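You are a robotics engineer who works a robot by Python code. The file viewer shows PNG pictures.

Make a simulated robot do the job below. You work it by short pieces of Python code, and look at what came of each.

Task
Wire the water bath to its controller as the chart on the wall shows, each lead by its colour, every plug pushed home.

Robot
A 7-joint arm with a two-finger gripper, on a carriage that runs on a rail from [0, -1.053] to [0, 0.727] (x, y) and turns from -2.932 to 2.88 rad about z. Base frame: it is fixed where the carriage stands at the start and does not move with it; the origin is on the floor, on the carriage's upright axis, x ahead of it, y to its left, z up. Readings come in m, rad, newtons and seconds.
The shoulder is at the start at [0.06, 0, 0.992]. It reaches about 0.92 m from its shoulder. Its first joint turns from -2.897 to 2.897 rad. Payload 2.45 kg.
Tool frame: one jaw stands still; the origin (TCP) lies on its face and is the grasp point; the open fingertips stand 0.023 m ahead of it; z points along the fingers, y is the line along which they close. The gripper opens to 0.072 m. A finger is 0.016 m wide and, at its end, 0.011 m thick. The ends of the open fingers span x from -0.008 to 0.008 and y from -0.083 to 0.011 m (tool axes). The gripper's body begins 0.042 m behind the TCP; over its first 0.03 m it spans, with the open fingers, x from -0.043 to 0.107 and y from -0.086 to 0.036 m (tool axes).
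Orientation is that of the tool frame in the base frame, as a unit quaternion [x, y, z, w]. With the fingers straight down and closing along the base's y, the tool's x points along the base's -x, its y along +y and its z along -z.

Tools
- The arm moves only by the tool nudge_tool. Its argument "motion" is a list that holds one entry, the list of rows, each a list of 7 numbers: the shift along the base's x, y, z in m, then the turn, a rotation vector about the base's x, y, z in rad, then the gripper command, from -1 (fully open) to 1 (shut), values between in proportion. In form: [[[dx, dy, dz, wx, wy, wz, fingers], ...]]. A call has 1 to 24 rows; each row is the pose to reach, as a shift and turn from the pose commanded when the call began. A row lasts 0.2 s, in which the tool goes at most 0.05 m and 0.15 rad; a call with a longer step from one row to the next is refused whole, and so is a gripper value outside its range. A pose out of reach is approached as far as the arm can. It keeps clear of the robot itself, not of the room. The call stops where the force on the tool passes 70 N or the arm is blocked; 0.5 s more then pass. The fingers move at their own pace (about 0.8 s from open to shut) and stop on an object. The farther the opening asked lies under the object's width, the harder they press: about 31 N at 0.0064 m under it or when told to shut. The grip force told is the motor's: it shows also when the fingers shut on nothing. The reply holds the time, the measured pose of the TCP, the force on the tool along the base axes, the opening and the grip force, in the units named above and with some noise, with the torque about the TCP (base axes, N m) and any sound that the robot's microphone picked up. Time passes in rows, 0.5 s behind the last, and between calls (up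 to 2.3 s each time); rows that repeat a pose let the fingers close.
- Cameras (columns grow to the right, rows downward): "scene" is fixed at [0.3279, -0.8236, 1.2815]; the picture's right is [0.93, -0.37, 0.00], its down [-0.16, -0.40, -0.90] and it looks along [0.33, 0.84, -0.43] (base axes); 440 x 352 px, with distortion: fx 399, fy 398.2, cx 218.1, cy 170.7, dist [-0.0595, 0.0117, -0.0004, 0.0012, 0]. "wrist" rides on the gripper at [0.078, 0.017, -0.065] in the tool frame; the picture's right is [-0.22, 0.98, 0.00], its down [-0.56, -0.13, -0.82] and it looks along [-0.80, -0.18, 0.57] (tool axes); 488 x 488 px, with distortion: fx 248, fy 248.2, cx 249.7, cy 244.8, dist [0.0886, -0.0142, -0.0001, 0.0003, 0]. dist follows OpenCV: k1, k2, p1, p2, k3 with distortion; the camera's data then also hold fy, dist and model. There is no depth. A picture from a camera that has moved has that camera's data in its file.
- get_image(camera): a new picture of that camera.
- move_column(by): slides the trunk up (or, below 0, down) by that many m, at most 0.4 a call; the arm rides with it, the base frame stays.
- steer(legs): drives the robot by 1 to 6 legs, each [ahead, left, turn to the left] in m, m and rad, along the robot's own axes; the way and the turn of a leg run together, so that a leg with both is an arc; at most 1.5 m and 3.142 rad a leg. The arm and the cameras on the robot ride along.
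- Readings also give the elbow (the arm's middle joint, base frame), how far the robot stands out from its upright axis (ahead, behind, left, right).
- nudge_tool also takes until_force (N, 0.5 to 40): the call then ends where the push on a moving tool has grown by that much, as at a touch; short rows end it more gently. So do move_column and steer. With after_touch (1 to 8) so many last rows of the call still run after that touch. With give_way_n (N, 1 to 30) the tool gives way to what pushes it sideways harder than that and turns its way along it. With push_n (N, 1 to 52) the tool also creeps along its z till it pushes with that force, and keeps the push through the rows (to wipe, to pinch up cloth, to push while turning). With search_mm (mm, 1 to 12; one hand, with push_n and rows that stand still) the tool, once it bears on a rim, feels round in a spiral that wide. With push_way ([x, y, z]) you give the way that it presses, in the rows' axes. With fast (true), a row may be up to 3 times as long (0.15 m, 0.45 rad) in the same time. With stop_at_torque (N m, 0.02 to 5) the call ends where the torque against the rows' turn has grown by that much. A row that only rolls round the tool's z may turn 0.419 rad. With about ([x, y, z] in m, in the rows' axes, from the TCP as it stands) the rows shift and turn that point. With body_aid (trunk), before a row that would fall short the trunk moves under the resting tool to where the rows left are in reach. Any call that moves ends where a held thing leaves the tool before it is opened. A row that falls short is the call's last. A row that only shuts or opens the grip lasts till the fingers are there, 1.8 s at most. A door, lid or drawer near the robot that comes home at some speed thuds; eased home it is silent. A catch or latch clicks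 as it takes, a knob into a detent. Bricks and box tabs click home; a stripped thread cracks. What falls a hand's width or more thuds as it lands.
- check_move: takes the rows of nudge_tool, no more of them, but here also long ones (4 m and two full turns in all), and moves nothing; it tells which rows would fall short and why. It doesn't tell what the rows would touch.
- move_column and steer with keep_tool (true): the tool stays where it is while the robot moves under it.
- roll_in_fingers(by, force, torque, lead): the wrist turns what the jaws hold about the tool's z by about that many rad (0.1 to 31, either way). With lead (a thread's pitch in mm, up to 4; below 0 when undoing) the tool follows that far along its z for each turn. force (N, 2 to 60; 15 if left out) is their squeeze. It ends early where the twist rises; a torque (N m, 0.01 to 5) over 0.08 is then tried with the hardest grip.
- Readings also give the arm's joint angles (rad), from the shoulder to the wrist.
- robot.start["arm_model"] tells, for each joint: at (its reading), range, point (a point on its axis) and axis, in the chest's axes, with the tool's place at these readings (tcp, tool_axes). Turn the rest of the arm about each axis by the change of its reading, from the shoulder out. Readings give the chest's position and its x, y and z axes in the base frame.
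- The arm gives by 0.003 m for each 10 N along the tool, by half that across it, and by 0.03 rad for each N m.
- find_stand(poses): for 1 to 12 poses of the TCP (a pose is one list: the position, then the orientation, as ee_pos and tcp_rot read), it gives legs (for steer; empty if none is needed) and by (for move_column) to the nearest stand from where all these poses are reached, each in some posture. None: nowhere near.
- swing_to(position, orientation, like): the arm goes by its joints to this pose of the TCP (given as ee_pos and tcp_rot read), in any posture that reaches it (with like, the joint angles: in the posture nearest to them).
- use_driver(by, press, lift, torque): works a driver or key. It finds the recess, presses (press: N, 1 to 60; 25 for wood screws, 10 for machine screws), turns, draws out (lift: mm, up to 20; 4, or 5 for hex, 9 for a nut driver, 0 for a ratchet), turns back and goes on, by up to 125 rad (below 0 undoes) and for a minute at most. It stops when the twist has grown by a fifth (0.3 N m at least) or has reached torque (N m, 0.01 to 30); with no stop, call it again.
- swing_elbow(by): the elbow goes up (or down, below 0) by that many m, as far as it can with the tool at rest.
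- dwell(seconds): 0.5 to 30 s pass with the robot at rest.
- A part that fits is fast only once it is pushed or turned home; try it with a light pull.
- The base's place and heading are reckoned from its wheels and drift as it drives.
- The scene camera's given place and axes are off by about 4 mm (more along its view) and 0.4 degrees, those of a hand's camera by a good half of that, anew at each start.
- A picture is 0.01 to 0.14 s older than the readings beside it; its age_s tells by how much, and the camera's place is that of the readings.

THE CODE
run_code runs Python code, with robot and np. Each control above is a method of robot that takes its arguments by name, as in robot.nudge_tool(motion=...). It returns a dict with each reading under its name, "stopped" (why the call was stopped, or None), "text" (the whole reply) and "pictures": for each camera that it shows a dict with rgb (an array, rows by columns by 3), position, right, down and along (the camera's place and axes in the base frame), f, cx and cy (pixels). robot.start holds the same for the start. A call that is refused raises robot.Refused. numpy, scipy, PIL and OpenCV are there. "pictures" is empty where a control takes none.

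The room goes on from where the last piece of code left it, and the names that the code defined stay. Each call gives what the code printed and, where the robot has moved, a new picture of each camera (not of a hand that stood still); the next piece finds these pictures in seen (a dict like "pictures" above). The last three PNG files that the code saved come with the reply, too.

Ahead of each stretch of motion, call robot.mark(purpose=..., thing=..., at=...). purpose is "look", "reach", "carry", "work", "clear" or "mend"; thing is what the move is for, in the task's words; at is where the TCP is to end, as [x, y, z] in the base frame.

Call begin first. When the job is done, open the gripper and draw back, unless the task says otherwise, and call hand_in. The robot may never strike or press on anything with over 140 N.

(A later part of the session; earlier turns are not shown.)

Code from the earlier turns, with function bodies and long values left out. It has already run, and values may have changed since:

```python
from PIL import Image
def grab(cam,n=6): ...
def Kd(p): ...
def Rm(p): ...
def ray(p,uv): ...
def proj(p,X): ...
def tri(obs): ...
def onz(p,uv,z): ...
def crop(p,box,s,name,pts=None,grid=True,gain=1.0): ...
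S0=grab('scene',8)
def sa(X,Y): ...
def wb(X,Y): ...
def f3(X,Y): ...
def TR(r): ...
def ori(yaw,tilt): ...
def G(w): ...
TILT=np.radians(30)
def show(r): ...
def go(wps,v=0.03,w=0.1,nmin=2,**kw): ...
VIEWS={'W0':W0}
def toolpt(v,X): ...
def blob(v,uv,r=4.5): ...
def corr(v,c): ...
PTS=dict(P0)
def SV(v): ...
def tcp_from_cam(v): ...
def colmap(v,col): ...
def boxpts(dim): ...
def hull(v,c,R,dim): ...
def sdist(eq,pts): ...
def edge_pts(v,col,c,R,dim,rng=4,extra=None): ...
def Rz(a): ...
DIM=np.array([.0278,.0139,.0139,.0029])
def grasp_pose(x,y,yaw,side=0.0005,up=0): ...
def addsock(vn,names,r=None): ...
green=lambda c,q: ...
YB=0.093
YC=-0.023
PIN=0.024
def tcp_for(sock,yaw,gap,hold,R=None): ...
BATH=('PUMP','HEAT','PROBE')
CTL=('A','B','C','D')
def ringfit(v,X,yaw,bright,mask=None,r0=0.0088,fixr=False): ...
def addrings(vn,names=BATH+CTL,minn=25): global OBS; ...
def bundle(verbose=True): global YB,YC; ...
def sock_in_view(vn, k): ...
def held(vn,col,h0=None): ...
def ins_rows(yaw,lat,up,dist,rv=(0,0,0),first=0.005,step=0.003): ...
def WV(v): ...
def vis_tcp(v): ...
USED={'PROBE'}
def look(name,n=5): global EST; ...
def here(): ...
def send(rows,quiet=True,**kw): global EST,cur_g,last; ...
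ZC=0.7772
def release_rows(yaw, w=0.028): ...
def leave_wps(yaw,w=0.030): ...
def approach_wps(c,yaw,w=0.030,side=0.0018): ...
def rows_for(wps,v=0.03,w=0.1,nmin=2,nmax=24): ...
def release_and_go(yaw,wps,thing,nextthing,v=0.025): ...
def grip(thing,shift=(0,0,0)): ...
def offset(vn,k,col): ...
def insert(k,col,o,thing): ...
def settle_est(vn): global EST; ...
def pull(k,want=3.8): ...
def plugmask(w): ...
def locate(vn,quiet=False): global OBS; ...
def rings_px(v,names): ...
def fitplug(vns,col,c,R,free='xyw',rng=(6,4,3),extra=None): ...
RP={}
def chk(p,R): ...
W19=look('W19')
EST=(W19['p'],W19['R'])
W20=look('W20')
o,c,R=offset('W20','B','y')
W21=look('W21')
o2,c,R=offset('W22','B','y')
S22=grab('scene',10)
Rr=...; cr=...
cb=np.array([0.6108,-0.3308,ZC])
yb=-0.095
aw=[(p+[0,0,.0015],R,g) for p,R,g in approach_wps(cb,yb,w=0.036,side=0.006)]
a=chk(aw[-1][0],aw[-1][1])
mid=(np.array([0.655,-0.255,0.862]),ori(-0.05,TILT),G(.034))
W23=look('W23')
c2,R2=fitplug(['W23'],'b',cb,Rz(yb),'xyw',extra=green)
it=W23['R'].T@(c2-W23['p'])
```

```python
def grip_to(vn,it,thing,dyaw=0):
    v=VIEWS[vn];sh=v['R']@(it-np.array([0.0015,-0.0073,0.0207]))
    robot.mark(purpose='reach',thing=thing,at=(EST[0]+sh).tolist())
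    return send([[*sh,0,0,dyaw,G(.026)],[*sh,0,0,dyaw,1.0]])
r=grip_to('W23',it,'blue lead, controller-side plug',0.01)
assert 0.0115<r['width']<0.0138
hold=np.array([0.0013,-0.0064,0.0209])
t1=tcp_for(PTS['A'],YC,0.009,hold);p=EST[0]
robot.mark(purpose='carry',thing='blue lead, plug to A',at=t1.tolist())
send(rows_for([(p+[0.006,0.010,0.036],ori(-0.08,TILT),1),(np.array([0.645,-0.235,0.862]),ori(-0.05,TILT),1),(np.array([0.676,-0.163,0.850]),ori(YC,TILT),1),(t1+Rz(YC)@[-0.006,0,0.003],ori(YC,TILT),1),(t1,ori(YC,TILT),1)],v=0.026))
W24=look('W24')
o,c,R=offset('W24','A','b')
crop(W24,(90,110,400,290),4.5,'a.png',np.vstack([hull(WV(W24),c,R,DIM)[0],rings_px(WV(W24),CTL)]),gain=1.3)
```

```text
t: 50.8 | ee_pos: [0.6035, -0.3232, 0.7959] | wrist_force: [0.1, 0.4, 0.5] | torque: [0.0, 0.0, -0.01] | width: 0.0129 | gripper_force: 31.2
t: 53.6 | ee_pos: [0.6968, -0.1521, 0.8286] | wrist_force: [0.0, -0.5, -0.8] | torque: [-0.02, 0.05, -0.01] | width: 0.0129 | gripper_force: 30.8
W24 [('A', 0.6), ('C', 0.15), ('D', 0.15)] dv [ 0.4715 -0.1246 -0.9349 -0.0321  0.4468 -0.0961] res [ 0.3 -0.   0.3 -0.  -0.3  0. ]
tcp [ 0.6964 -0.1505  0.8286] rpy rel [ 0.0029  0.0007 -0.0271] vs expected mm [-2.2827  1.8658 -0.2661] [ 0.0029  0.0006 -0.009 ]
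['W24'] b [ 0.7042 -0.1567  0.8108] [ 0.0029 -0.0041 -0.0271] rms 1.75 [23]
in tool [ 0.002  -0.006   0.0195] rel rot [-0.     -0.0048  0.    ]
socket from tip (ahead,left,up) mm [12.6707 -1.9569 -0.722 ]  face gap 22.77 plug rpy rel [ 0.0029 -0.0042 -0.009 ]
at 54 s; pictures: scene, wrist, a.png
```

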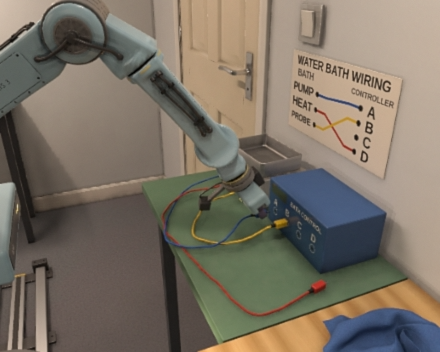

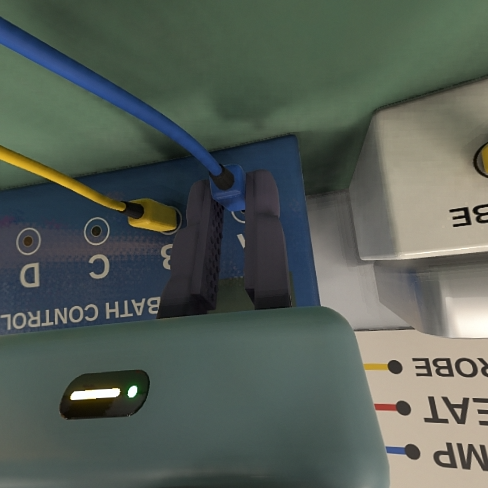

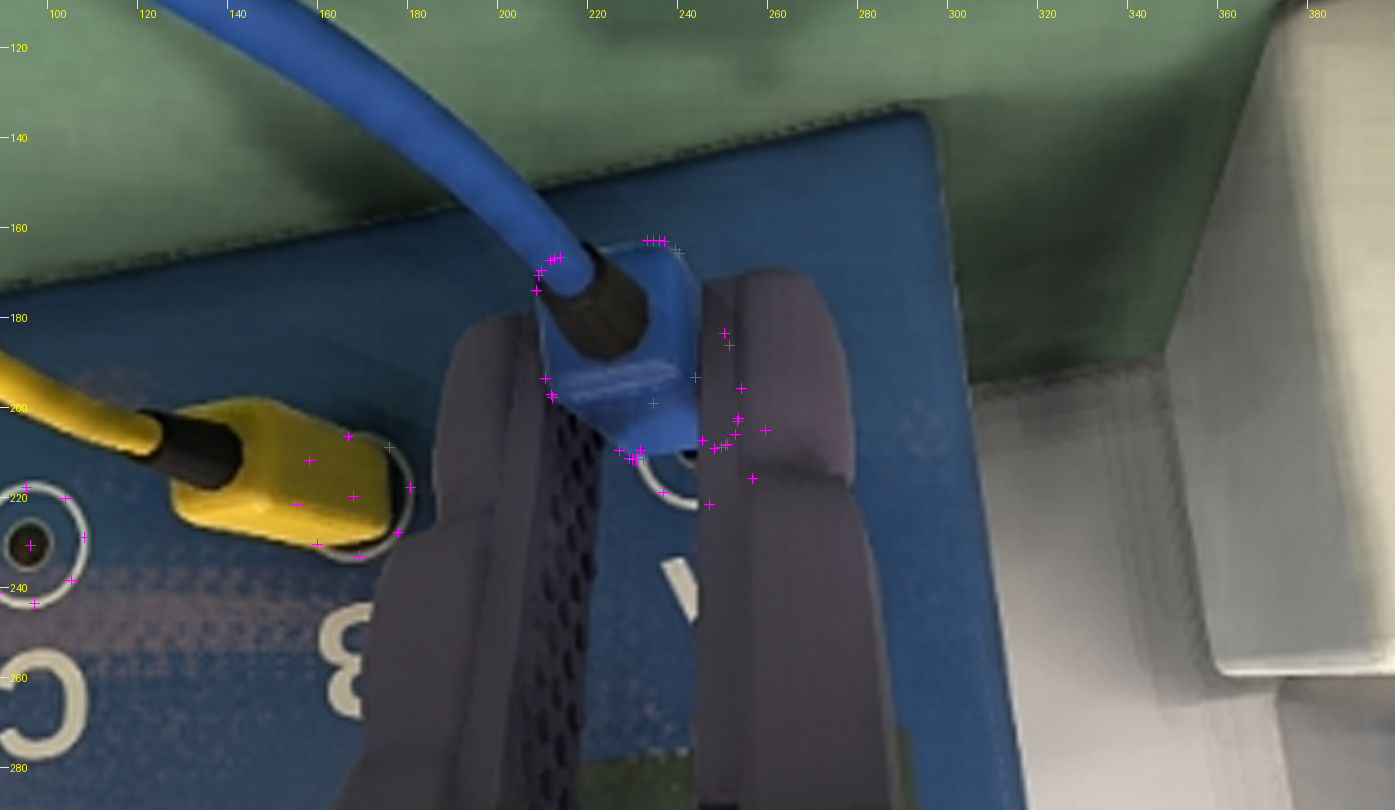

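```python
hold=np.array([0.0014,-0.0064,0.0203])
o=Rz(YC).T@(PTS['A']-(W24['p']+W24['R']@hold+W24['R']@ori(0,TILT).as_matrix().T@[PIN,0,0]));print(o)
r=insert('A','b',o,'blue lead, plug into A')
W25=look('W25');settle_est('W25')
print(Rz(YC).T@(PTS['A']-(W25['p']+W25['R']@hold))-[.0139,0,0])
crop(W25,(90,110,400,290),4.5,'a.png',np.vstack([rings_px(WV(W25),CTL)]),gain=1.3)
```

```text
[ 0.0118 -0.0016 -0.0002]
t: 56.6 | ee_pos: [0.7193, -0.1537, 0.8283] | wrist_force: [2.7, 1.9, 1.7] | torque: [-0.01, -0.06, 0.05] | width: 0.0129 | gripper_force: 31.0 | heard: snap | stopped in row 13: the force on the tool changed by as much as was asked; the commanded pose now lies on the row's line, as far along as the tool got
W25 [('C', 0.15)] dv [-0.3586  0.3451 -0.226   0.1293  0.2048  0.1073] res [-0.  0.]
tcp [ 0.7192 -0.1531  0.8288] rpy rel [ 0.0054  0.012  -0.0238] vs expected mm [-8.4185 -1.0659 -0.2702] [0.0028 0.0113 0.0033]
[-0.0008  0.0002 -0.0002]
at 57 s; pictures: scene, wrist, a.png
```

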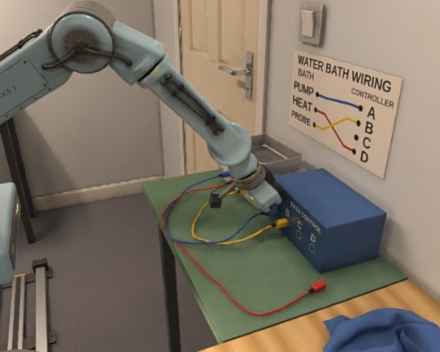

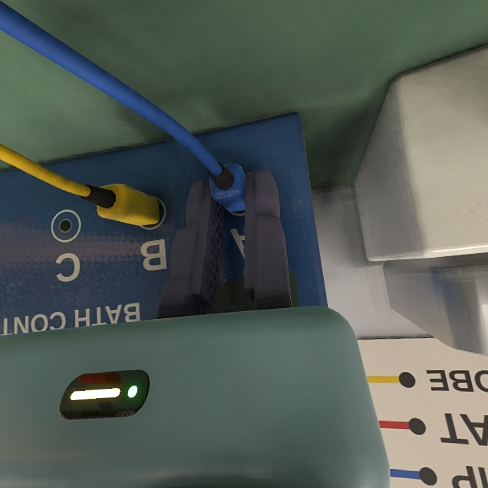

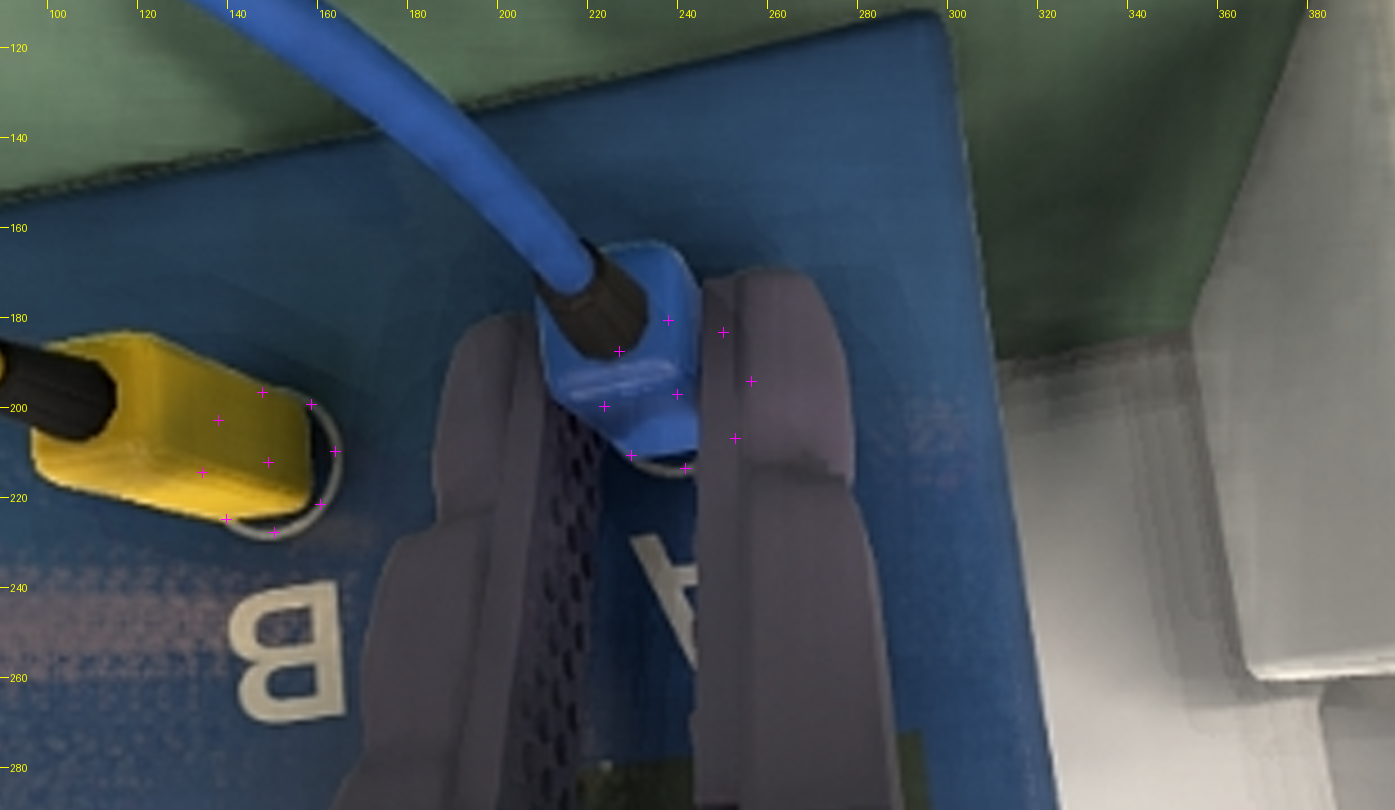

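```python
r=pull('A',4.3)
W26=look('W26');settle_est('W26')
print(Rz(YC).T@(PTS['A']-(W26['p']+W26['R']@hold))-[.0139,0,0])
S26=grab('scene',10);VIEWS['S26']=S26
RP['r']=fitplug(['S26'],'r',*RP['r'],rng=(3,2.5,2))
cr,Rr=fitplug(['W18','W19','W23'],'r',cr,Rr,rng=(5,3),extra=green)
crop(S26,(150,170,350,330),7,'b.png',np.vstack([hull(SV(S26),cr,Rr,DIM)[0][::3]]),gain=1.2)
```

```text
t: 57.3 | ee_pos: [0.7193, -0.1537, 0.8283] | wrist_force: [3.6, 1.5, 0.0] | mean force: [3.51, 1.45, 0.25] | torque: [0.0, -0.1, 0.08] | width: 0.0129 | gripper_force: 31.0
W26 [('C', 0.15)] dv [-0.342   0.3274 -0.216   0.1229  0.1958  0.102 ] res [-0.  0.]
tcp [ 0.7191 -0.153   0.8288] rpy rel [ 0.0057  0.0117 -0.0238] vs expected mm [0.2922 0.1682 0.5144] [ 0.0003 -0.0003 -0.    ]
[-0.0007  0.0002 -0.0002]
['S26'] r [ 0.7111 -0.3761  0.7772] [0.     0.     0.2243] rms 0.31 [23]
['W18', 'W19', 'W23'] r [ 0.71   -0.3769  0.7772] [0.     0.     0.2074] rms 0.97 [81, 67, 25]
at 57 s; pictures: scene, wrist, b.png
```

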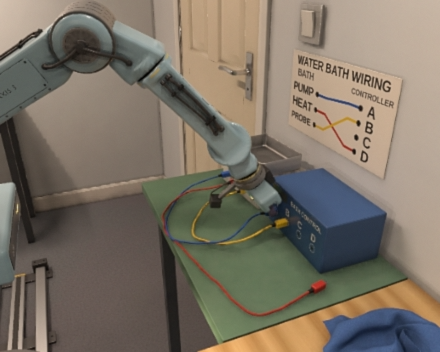

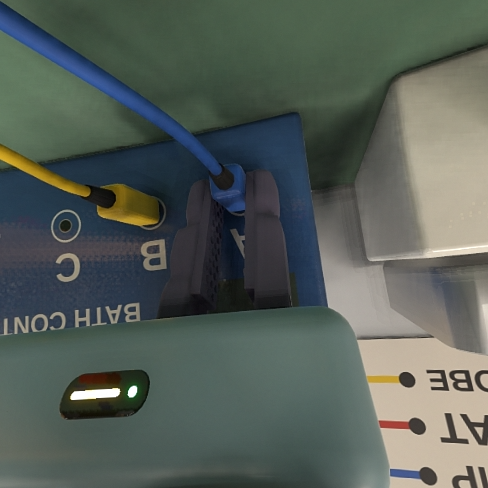

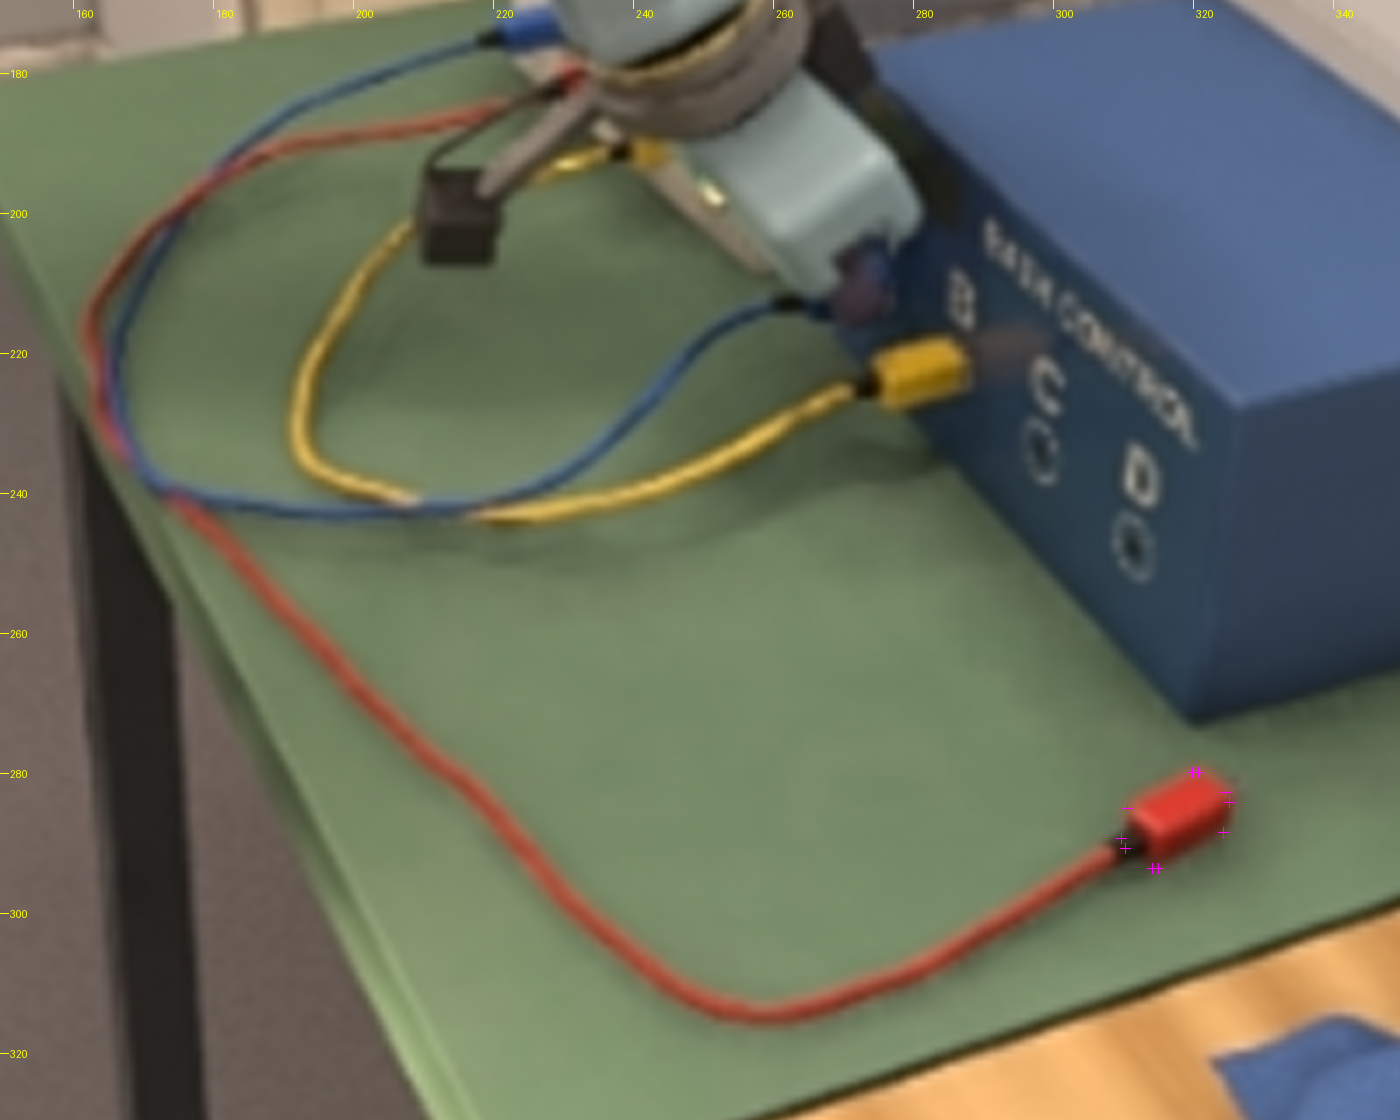

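```python
USED.add('A')
cl=[onz(SV(S26),uv,0.772) for uv in((324,322),(340,315),(365,312),(395,309))];print(cl)
print(tri([(SV(S26),(324,321.5)),(WV(W23),(137,232))]))
assert max(c[1] for c in cl)<-0.44
cr=np.array([0.7103,-0.3767,ZC]);yr=0.212
aw=[(p+[0,0,.0015],R,g) for p,R,g in approach_wps(cr,yr,w=0.036,side=0.005)]
a=chk(aw[-1][0],aw[-1][1]);assert 'every row' in a,a
lw=leave_wps(YC,0.023)
robot.mark(purpose='clear',thing='blue lead, plug in A',at=lw[-1][0].tolist())
send([[0,0,0,0,0,0,G(0.023)]])
robot.mark(purpose='reach',thing='red lead, controller-side plug',at=aw[-1][0].tolist())
rows=rows_for(lw+[(np.array([0.686,-0.20,0.868]),ori(0.03,TILT),G(.028)),(np.array([0.683,-0.32,0.862]),ori(0.16,TILT),G(.035))]+aw,v=0.03);print(len(rows))
send(rows)
W27=look('W27')
c2,R2=fitplug(['W27'],'r',cr,Rz(yr),'xyw',extra=lambda c,q:q[0]<243);it=W27['R'].T@(c2-W27['p']);print('in tool',it)
crop(W27,(100,100,400,330),4,'a.png',np.vstack([hull(WV(W27),c2,R2,DIM)[0],rings_px(WV(W27),CTL)]),gain=1.3)
```

```text
[array([ 0.6746, -0.448 ,  0.772 ]), array([ 0.7088, -0.4456,  0.772 ]), array([ 0.7525, -0.4568,  0.772 ]), array([ 0.8052, -0.4718,  0.772 ])]
(array([ 0.6823, -0.4402,  0.7703]), [5.83, 5.83])
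t: 58.3 | ee_pos: [0.7193, -0.1532, 0.8282] | wrist_force: [0.5, 1.1, 0.0] | mean force: [-0.03, 0.87, 0.26] | torque: [0.0, 0.02, 0.02] | width: 0.0226 | gripper_force: 0.1
14
t: 61.6 | ee_pos: [0.6994, -0.3663, 0.7963] | wrist_force: [-0.2, -0.1, -0.3] | torque: [0.02, -0.02, -0.02] | width: 0.0358 | gripper_force: 0.0
W27 [('C', 0.15), ('D', 0.15)] dv [-0.7446 -0.0427 -0.9378 -0.0365 -0.2336 -0.2101] res [ 0.3  0.1 -0.4 -0.1]
tcp [ 0.6994 -0.3672  0.7963] rpy rel [-0.0006  0.0076  0.2079] vs expected mm [-0.0461 -0.4788 -0.9717] [-0.0021  0.0073 -0.0041]
['W27'] r [ 0.7094 -0.378   0.7772] [0.     0.     0.1756] rms 1.41 [70]
in tool [ 0.0029 -0.0126  0.0204]
at 62 s; pictures: scene, wrist, a.png
```

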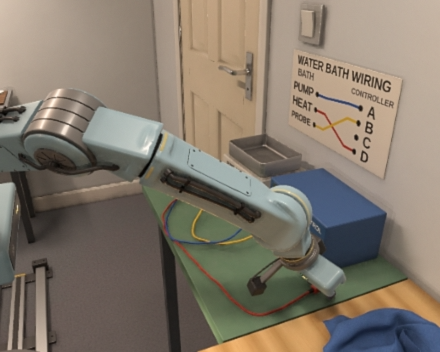

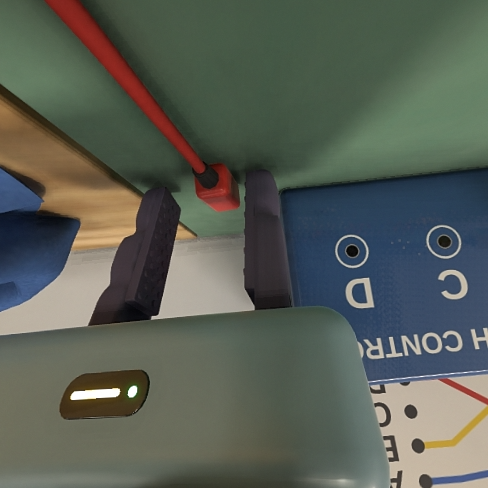

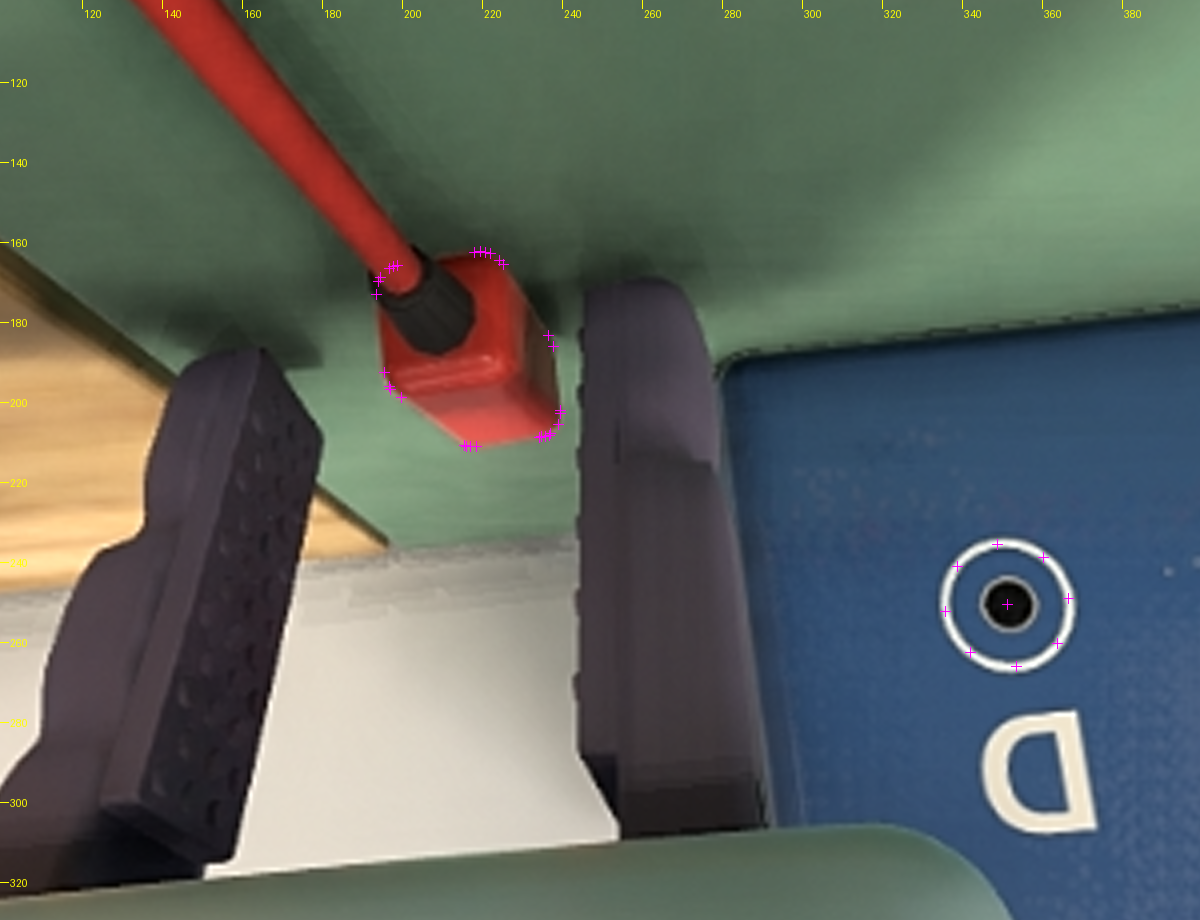

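```python
r=grip_to('W27',it+np.array([-0.0006,0,0]),'red lead, controller-side plug',-0.01)
assert 0.0115<r['width']<0.0138
hold=np.array([0.0016,-0.0064,0.0207])
t1=tcp_for(PTS['D'],YC,0.009,hold);p=EST[0]
robot.mark(purpose='carry',thing='red lead, plug to D',at=t1.tolist())
send(rows_for([(p+[-0.008,0.005,0.019],ori(0.17,TILT),1),(np.array([0.686,-0.325,0.829]),ori(0.04,TILT),1),(t1+Rz(YC)@[-0.006,-0.001,0.0],ori(YC,TILT),1),(t1,ori(YC,TILT),1)],v=0.022))
W28=look('W28')
o,c,R=offset('W28','D','r')
crop(W28,(150,110,460,290),4.5,'a.png',np.vstack([hull(WV(W28),c,R,DIM)[0],rings_px(WV(W28),CTL)]),gain=1.3)
```

```text
t: 62.4 | ee_pos: [0.7008, -0.3733, 0.7969] | wrist_force: [-0.3, -0.3, -0.5] | torque: [-0.03, 0.01, 0.0] | width: 0.0128 | gripper_force: 31.0
t: 64.1 | ee_pos: [0.696, -0.3022, 0.829] | wrist_force: [-0.2, -0.4, -0.3] | torque: [0.01, 0.03, -0.01] | width: 0.0128 | gripper_force: 30.8
W28 [('C', 0.15), ('D', 0.6)] dv [ 0.1302 -0.3229 -0.0493 -0.1213 -0.065   0.0582] res [-0.  -0.   0.1  0.1]
tcp [ 0.6966 -0.3019  0.8295] rpy rel [ 0.0043 -0.0019 -0.0125] vs expected mm [0.3185 1.0368 0.6512] [ 0.0043 -0.002   0.0056]
['W28'] r [ 0.7061 -0.3084  0.8096] [ 0.0043 -0.0205 -0.0126] rms 0.4 [46]
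in tool [ 0.0017 -0.0065  0.022 ] rel rot [ 0.     -0.0186 -0.    ]
socket from tip (ahead,left,up) mm [ 8.0388 -1.229   0.015 ]  face gap 18.13 plug rpy rel [ 0.0044 -0.0205  0.0056]
at 64 s; pictures: scene, wrist, a.png
```

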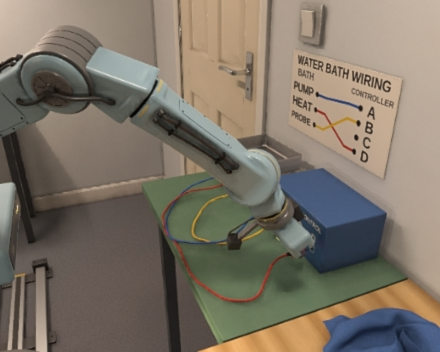

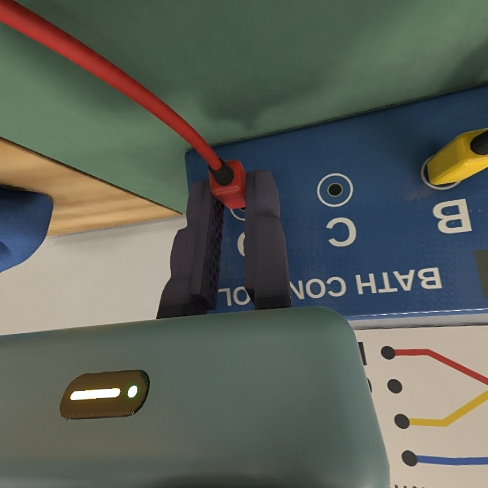

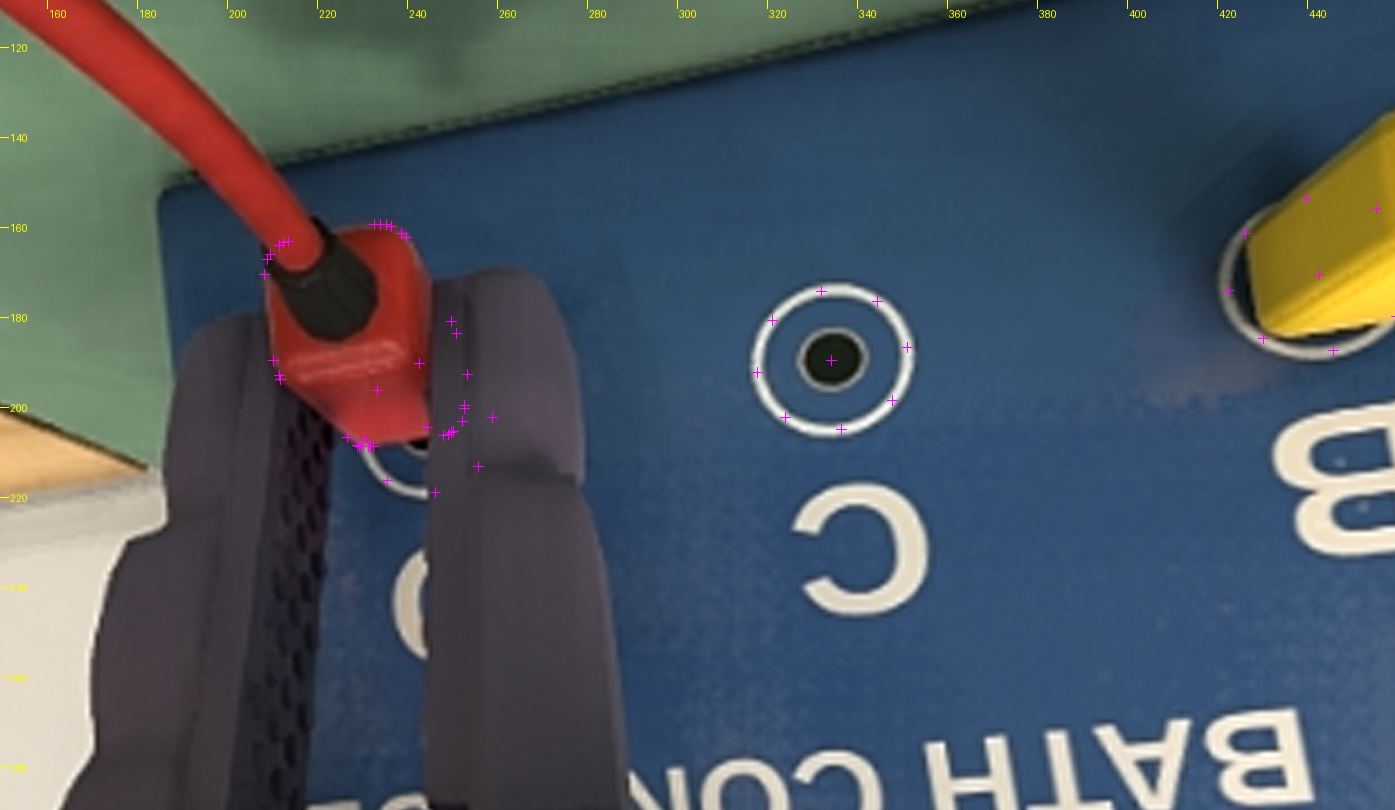

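```python
hold=W28['R'].T@(c-W28['p'])
r=insert('D','r',o+[0,0,0.0002],'red lead, plug into D')
W29=look('W29');settle_est('W29');o2,c,R=offset('W29','D','r')
crop(W29,(150,110,460,290),4.5,'a.png',np.vstack([rings_px(WV(W29),CTL)]),gain=1.3)
```

```text
t: 67.1 | ee_pos: [0.7162, -0.3041, 0.8306] | wrist_force: [-0.4, -1.2, 2.1] | torque: [-0.01, -0.06, -0.03] | width: 0.0128 | gripper_force: 31.3 | heard: snap | stopped in row 13: the force on the tool changed by as much as was asked; the commanded pose now lies on the row's line, as far along as the tool got
W29 [('C', 0.15)] dv [ 0.6067 -0.9236 -0.449  -0.3085 -0.2413  0.0492] res [ 0.  -0.1]
tcp [ 0.716  -0.3033  0.8298] rpy rel [ 0.0099  0.0086 -0.0156] vs expected mm [-6.9824  0.6623 -0.6868] [ 0.0057  0.0104 -0.0032]
['W29'] r [ 0.7252 -0.3098  0.8097] [ 0.0099 -0.0145 -0.0159] rms 0.43 [46]
in tool [ 0.0017 -0.0066  0.022 ] rel rot [ 0.    -0.023  0.   ]
socket from tip (ahead,left,up) mm [-11.0975  -0.0358   0.1031]  face gap -1.0 plug rpy rel [ 0.0099 -0.0144  0.0023]
at 67 s; pictures: scene, wrist, a.png
```

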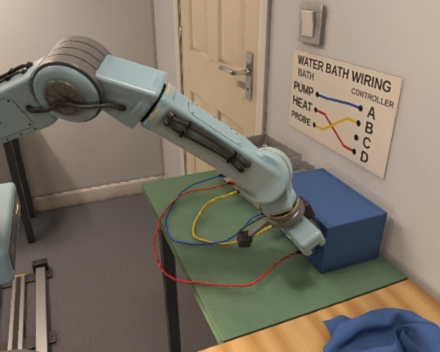

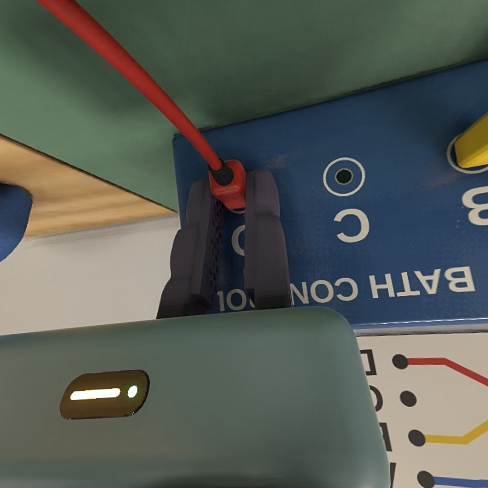

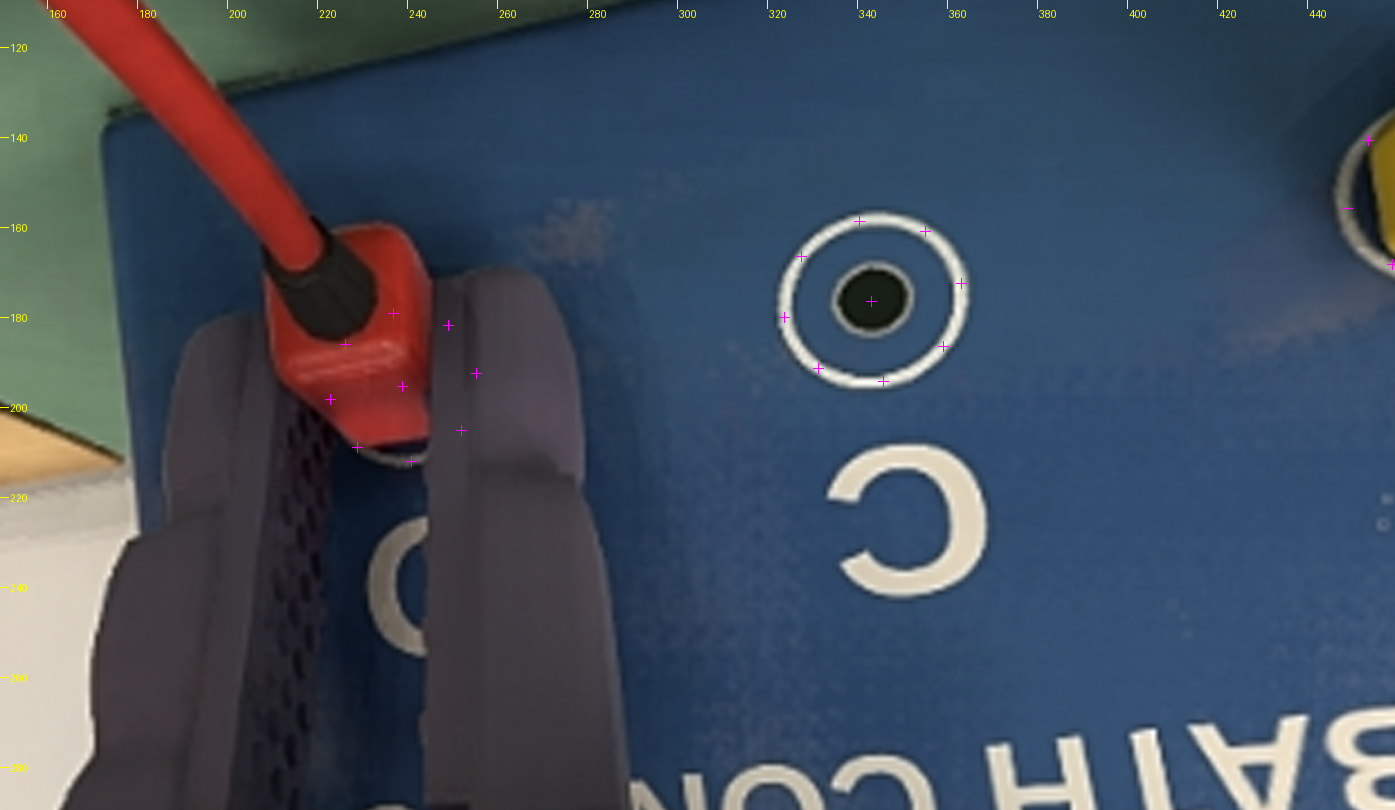

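```python
r=pull('D',4.0)
W30=look('W30');settle_est('W30');o2,c,R=offset('W30','D','r')
fin=np.array([0.56,-0.17,0.96]);print(chk(fin,ori(0.1,np.radians(15))))
```

```text
t: 67.8 | ee_pos: [0.7161, -0.3042, 0.8305] | wrist_force: [5.8, -0.7, 1.9] | mean force: [5.67, -0.29, 1.96] | torque: [-0.01, -0.13, 0.05] | width: 0.0128 | gripper_force: 30.5
W30 [('C', 0.15)] dv [ 0.5723 -0.8799 -0.427  -0.2959 -0.2289  0.0481] res [ 0.  -0.1]
tcp [ 0.7162 -0.3033  0.8296] rpy rel [ 0.0094  0.0053 -0.0133] vs expected mm [-0.3466 -0.3386 -0.145 ] [-0.0006 -0.0033  0.0023]
['W30'] r [ 0.7255 -0.3098  0.8095] [ 0.0094 -0.0176 -0.0135] rms 0.45 [46]
in tool [ 0.0017 -0.0066  0.0221] rel rot [ 0.     -0.0229 -0.    ]
socket from tip (ahead,left,up) mm [-11.3761  -0.1124   0.1967]  face gap -1.28 plug rpy rel [ 0.0094 -0.0176  0.0047]
every row is in reach
at 68 s; pictures: scene, wrist
```

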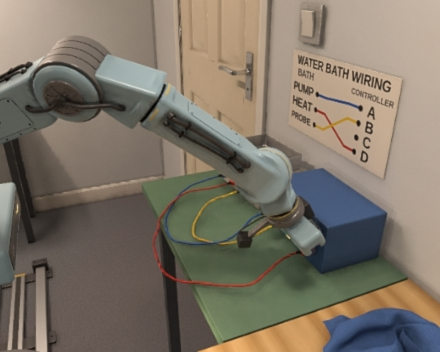

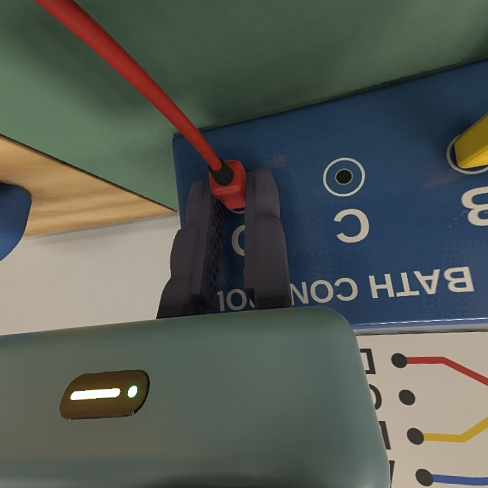

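```python
USED.add('D')
fin=np.array([0.575,-0.16,0.97]);Rf=ori(0.15,np.radians(22))
a=chk(fin,Rf);assert 'every row' in a,a
lw=leave_wps(YC,0.030)
robot.mark(purpose='clear',thing='red lead, plug in D',at=fin.tolist())
send([[0,0,0,0,0,0,G(0.030)]])
send(rows_for(lw+[(np.array([0.665,-0.275,0.90]),ori(0.03,np.radians(28)),G(.05)),(fin,Rf,-1)],v=0.033))
W31=look('W31',8);S31=grab('scene',10);VIEWS['S31']=S31
crop(S31,(150,150,350,300),7,'a.png',gain=1.2,grid=False)
crop(W31,(60,40,440,240),3.8,'b.png',gain=1.2,grid=False)
for k,col in(('PUMP','b'),('HEAT','r'),('PROBE','y'),('A','b'),('B','y'),('D','r')):
    yaw=YB if k in BATH else YC
    try:
        c,R=fitplug(['W31','S31'],col,PTS[k]-Rz(yaw)@[.0139,0,0],Rz(yaw),'xy',rng=(3,2))
        print(k,'gap mm',(Rz(yaw).T@(PTS[k]-c)*1000-[13.9,0,0]).round(1))
    except Exception as e: print(k,e)
d=np.abs(S31['rgb']/S31['rgb'].mean()-S0['rgb']/S0['rgb'].mean()).sum(2)
Image.fromarray(np.clip(d*200,0,255).astype(np.uint8)).resize((880,704)).save('c.png')
```

```text
t: 68.8 | ee_pos: [0.7161, -0.3037, 0.8305] | wrist_force: [0.1, 1.7, 0.4] | mean force: [-0.04, 0.55, 0.44] | torque: [0.01, -0.02, 0.04] | width: 0.0295 | gripper_force: 0.1
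t: 71.4 | ee_pos: [0.5755, -0.1591, 0.9696] | wrist_force: [-0.1, -0.6, -0.1] | torque: [0.01, 0.02, 0.03] | width: 0.0721 | gripper_force: 0.0
W31 [('C', 0.15)] dv [-0.5838 -0.6457 -0.436  -0.6599  0.6017  0.0001] res [-0.1 -0.1]
tcp [ 0.5748 -0.1596  0.9697] rpy rel [0.003  0.1446 0.1481] vs expected mm [-0.1705  0.3749 -0.3379] [ 0.0022  0.0054 -0.0024]
['W31', 'S31'] b [0.7122 0.0566 0.8102] [0.     0.     0.0929] rms 1.12 [62, 0]
PUMP gap mm [-0.6 -1.2  0. ]
['W31', 'S31'] r [0.7168 0.007  0.8102] [0.     0.     0.0929] rms 1.49 [52, 15]
HEAT gap mm [-0.7 -1.4  0. ]
['W31', 'S31'] y [ 0.7203 -0.0428  0.8101] [0.     0.     0.0929] rms 0.95 [45, 16]
PROBE gap mm [ 0.5 -1.6  0. ]
['W31', 'S31'] b [ 0.7266 -0.1598  0.8102] [ 0.      0.     -0.0181] rms 1.61 [15, 9]
A gap mm [0.4 0.5 0. ]
['W31', 'S31'] y [ 0.7256 -0.2108  0.8101] [ 0.      0.     -0.0181] rms 0.75 [39, 20]
B gap mm [0.4 1.3 0. ]
['W31', 'S31'] r [ 0.7243 -0.3095  0.8101] [ 0.      0.     -0.0181] rms 0.76 [46, 23]
D gap mm [-0.  -0.3  0. ]
at 71 s; pictures: scene, wrist, a.png, b.png, c.png
```

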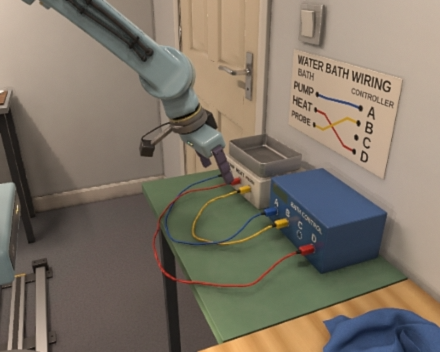

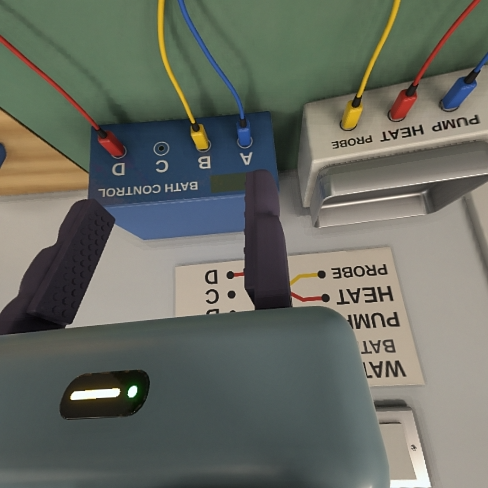

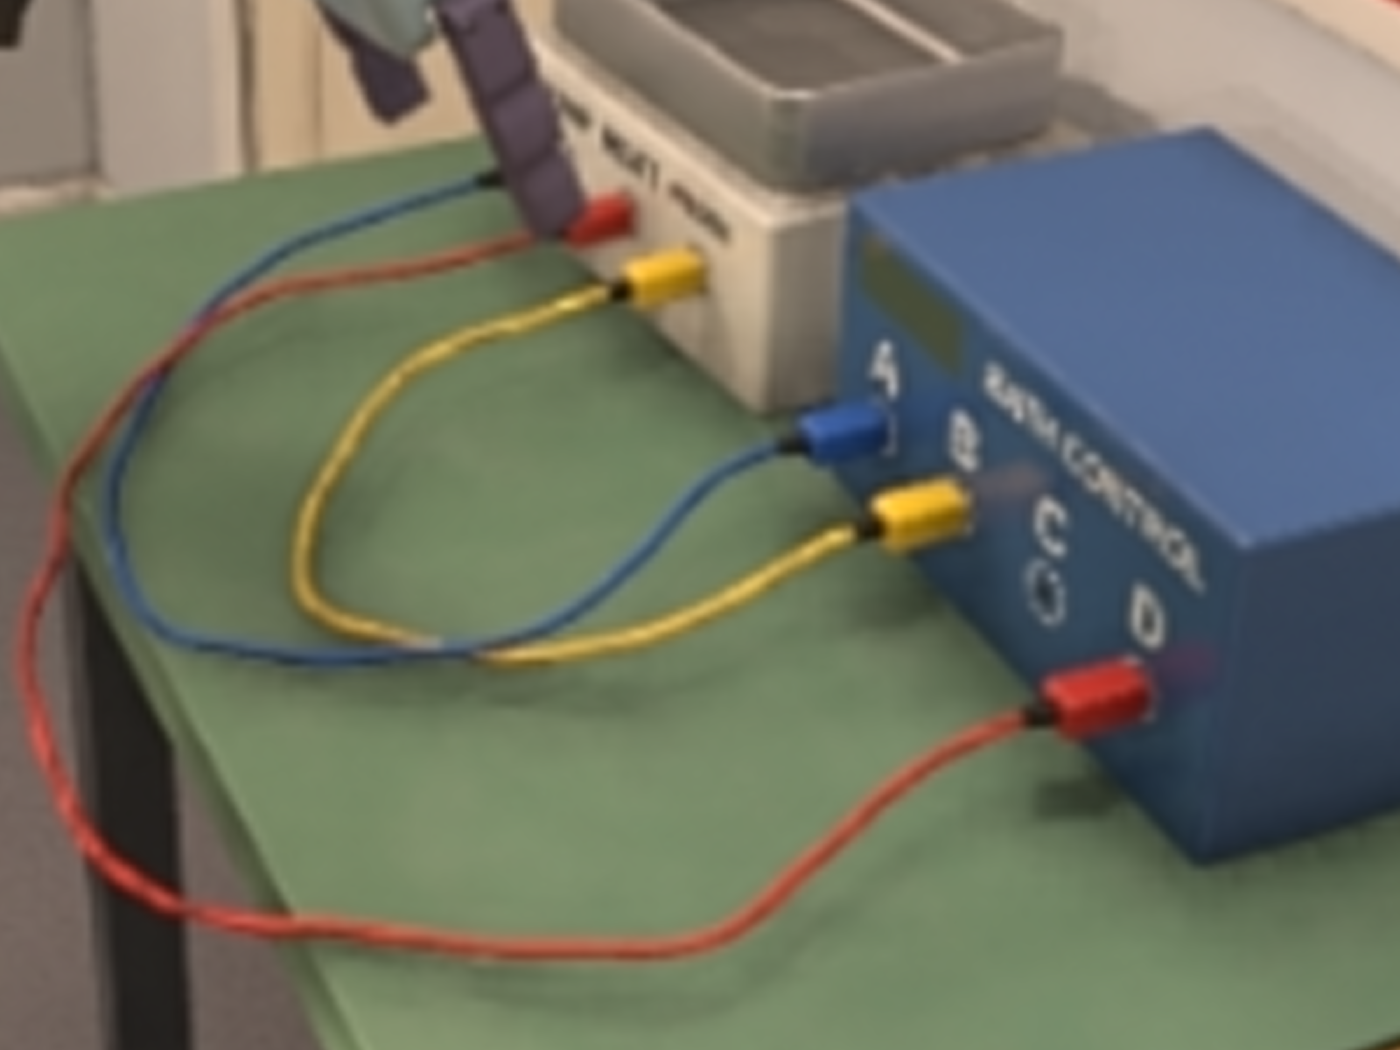

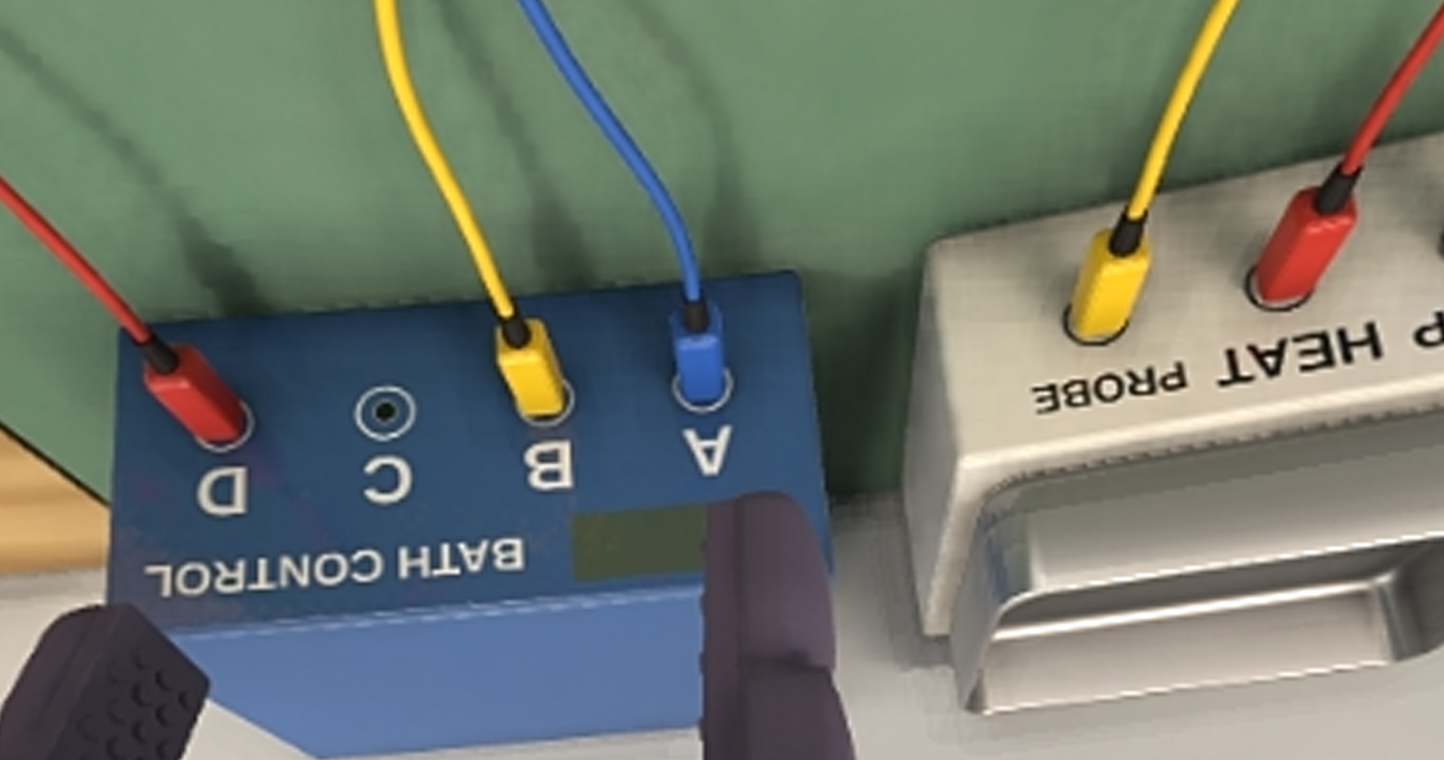

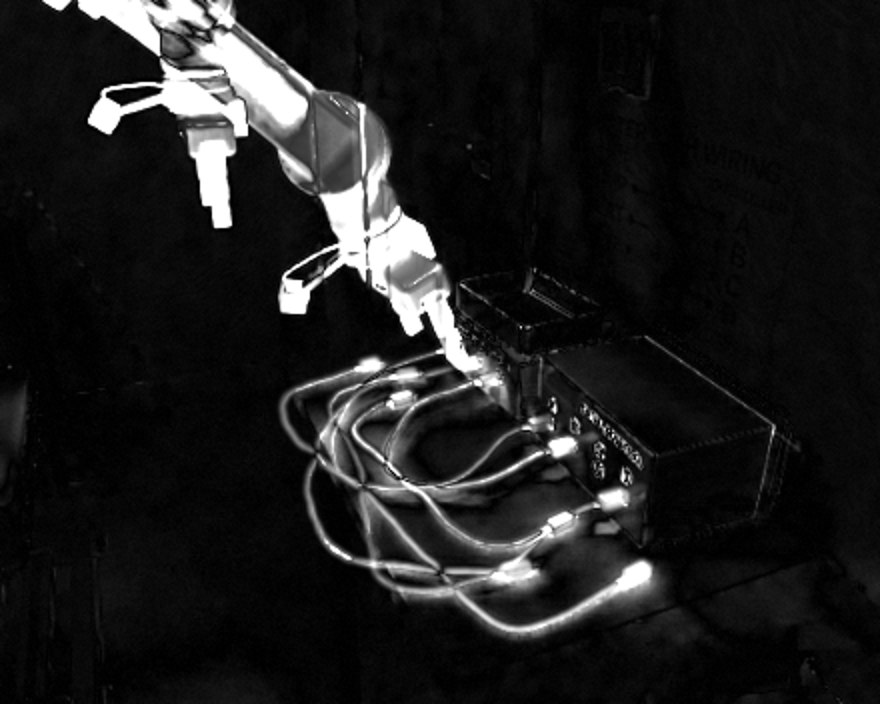

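Request:
hand_in()

```text
Handed in.
```

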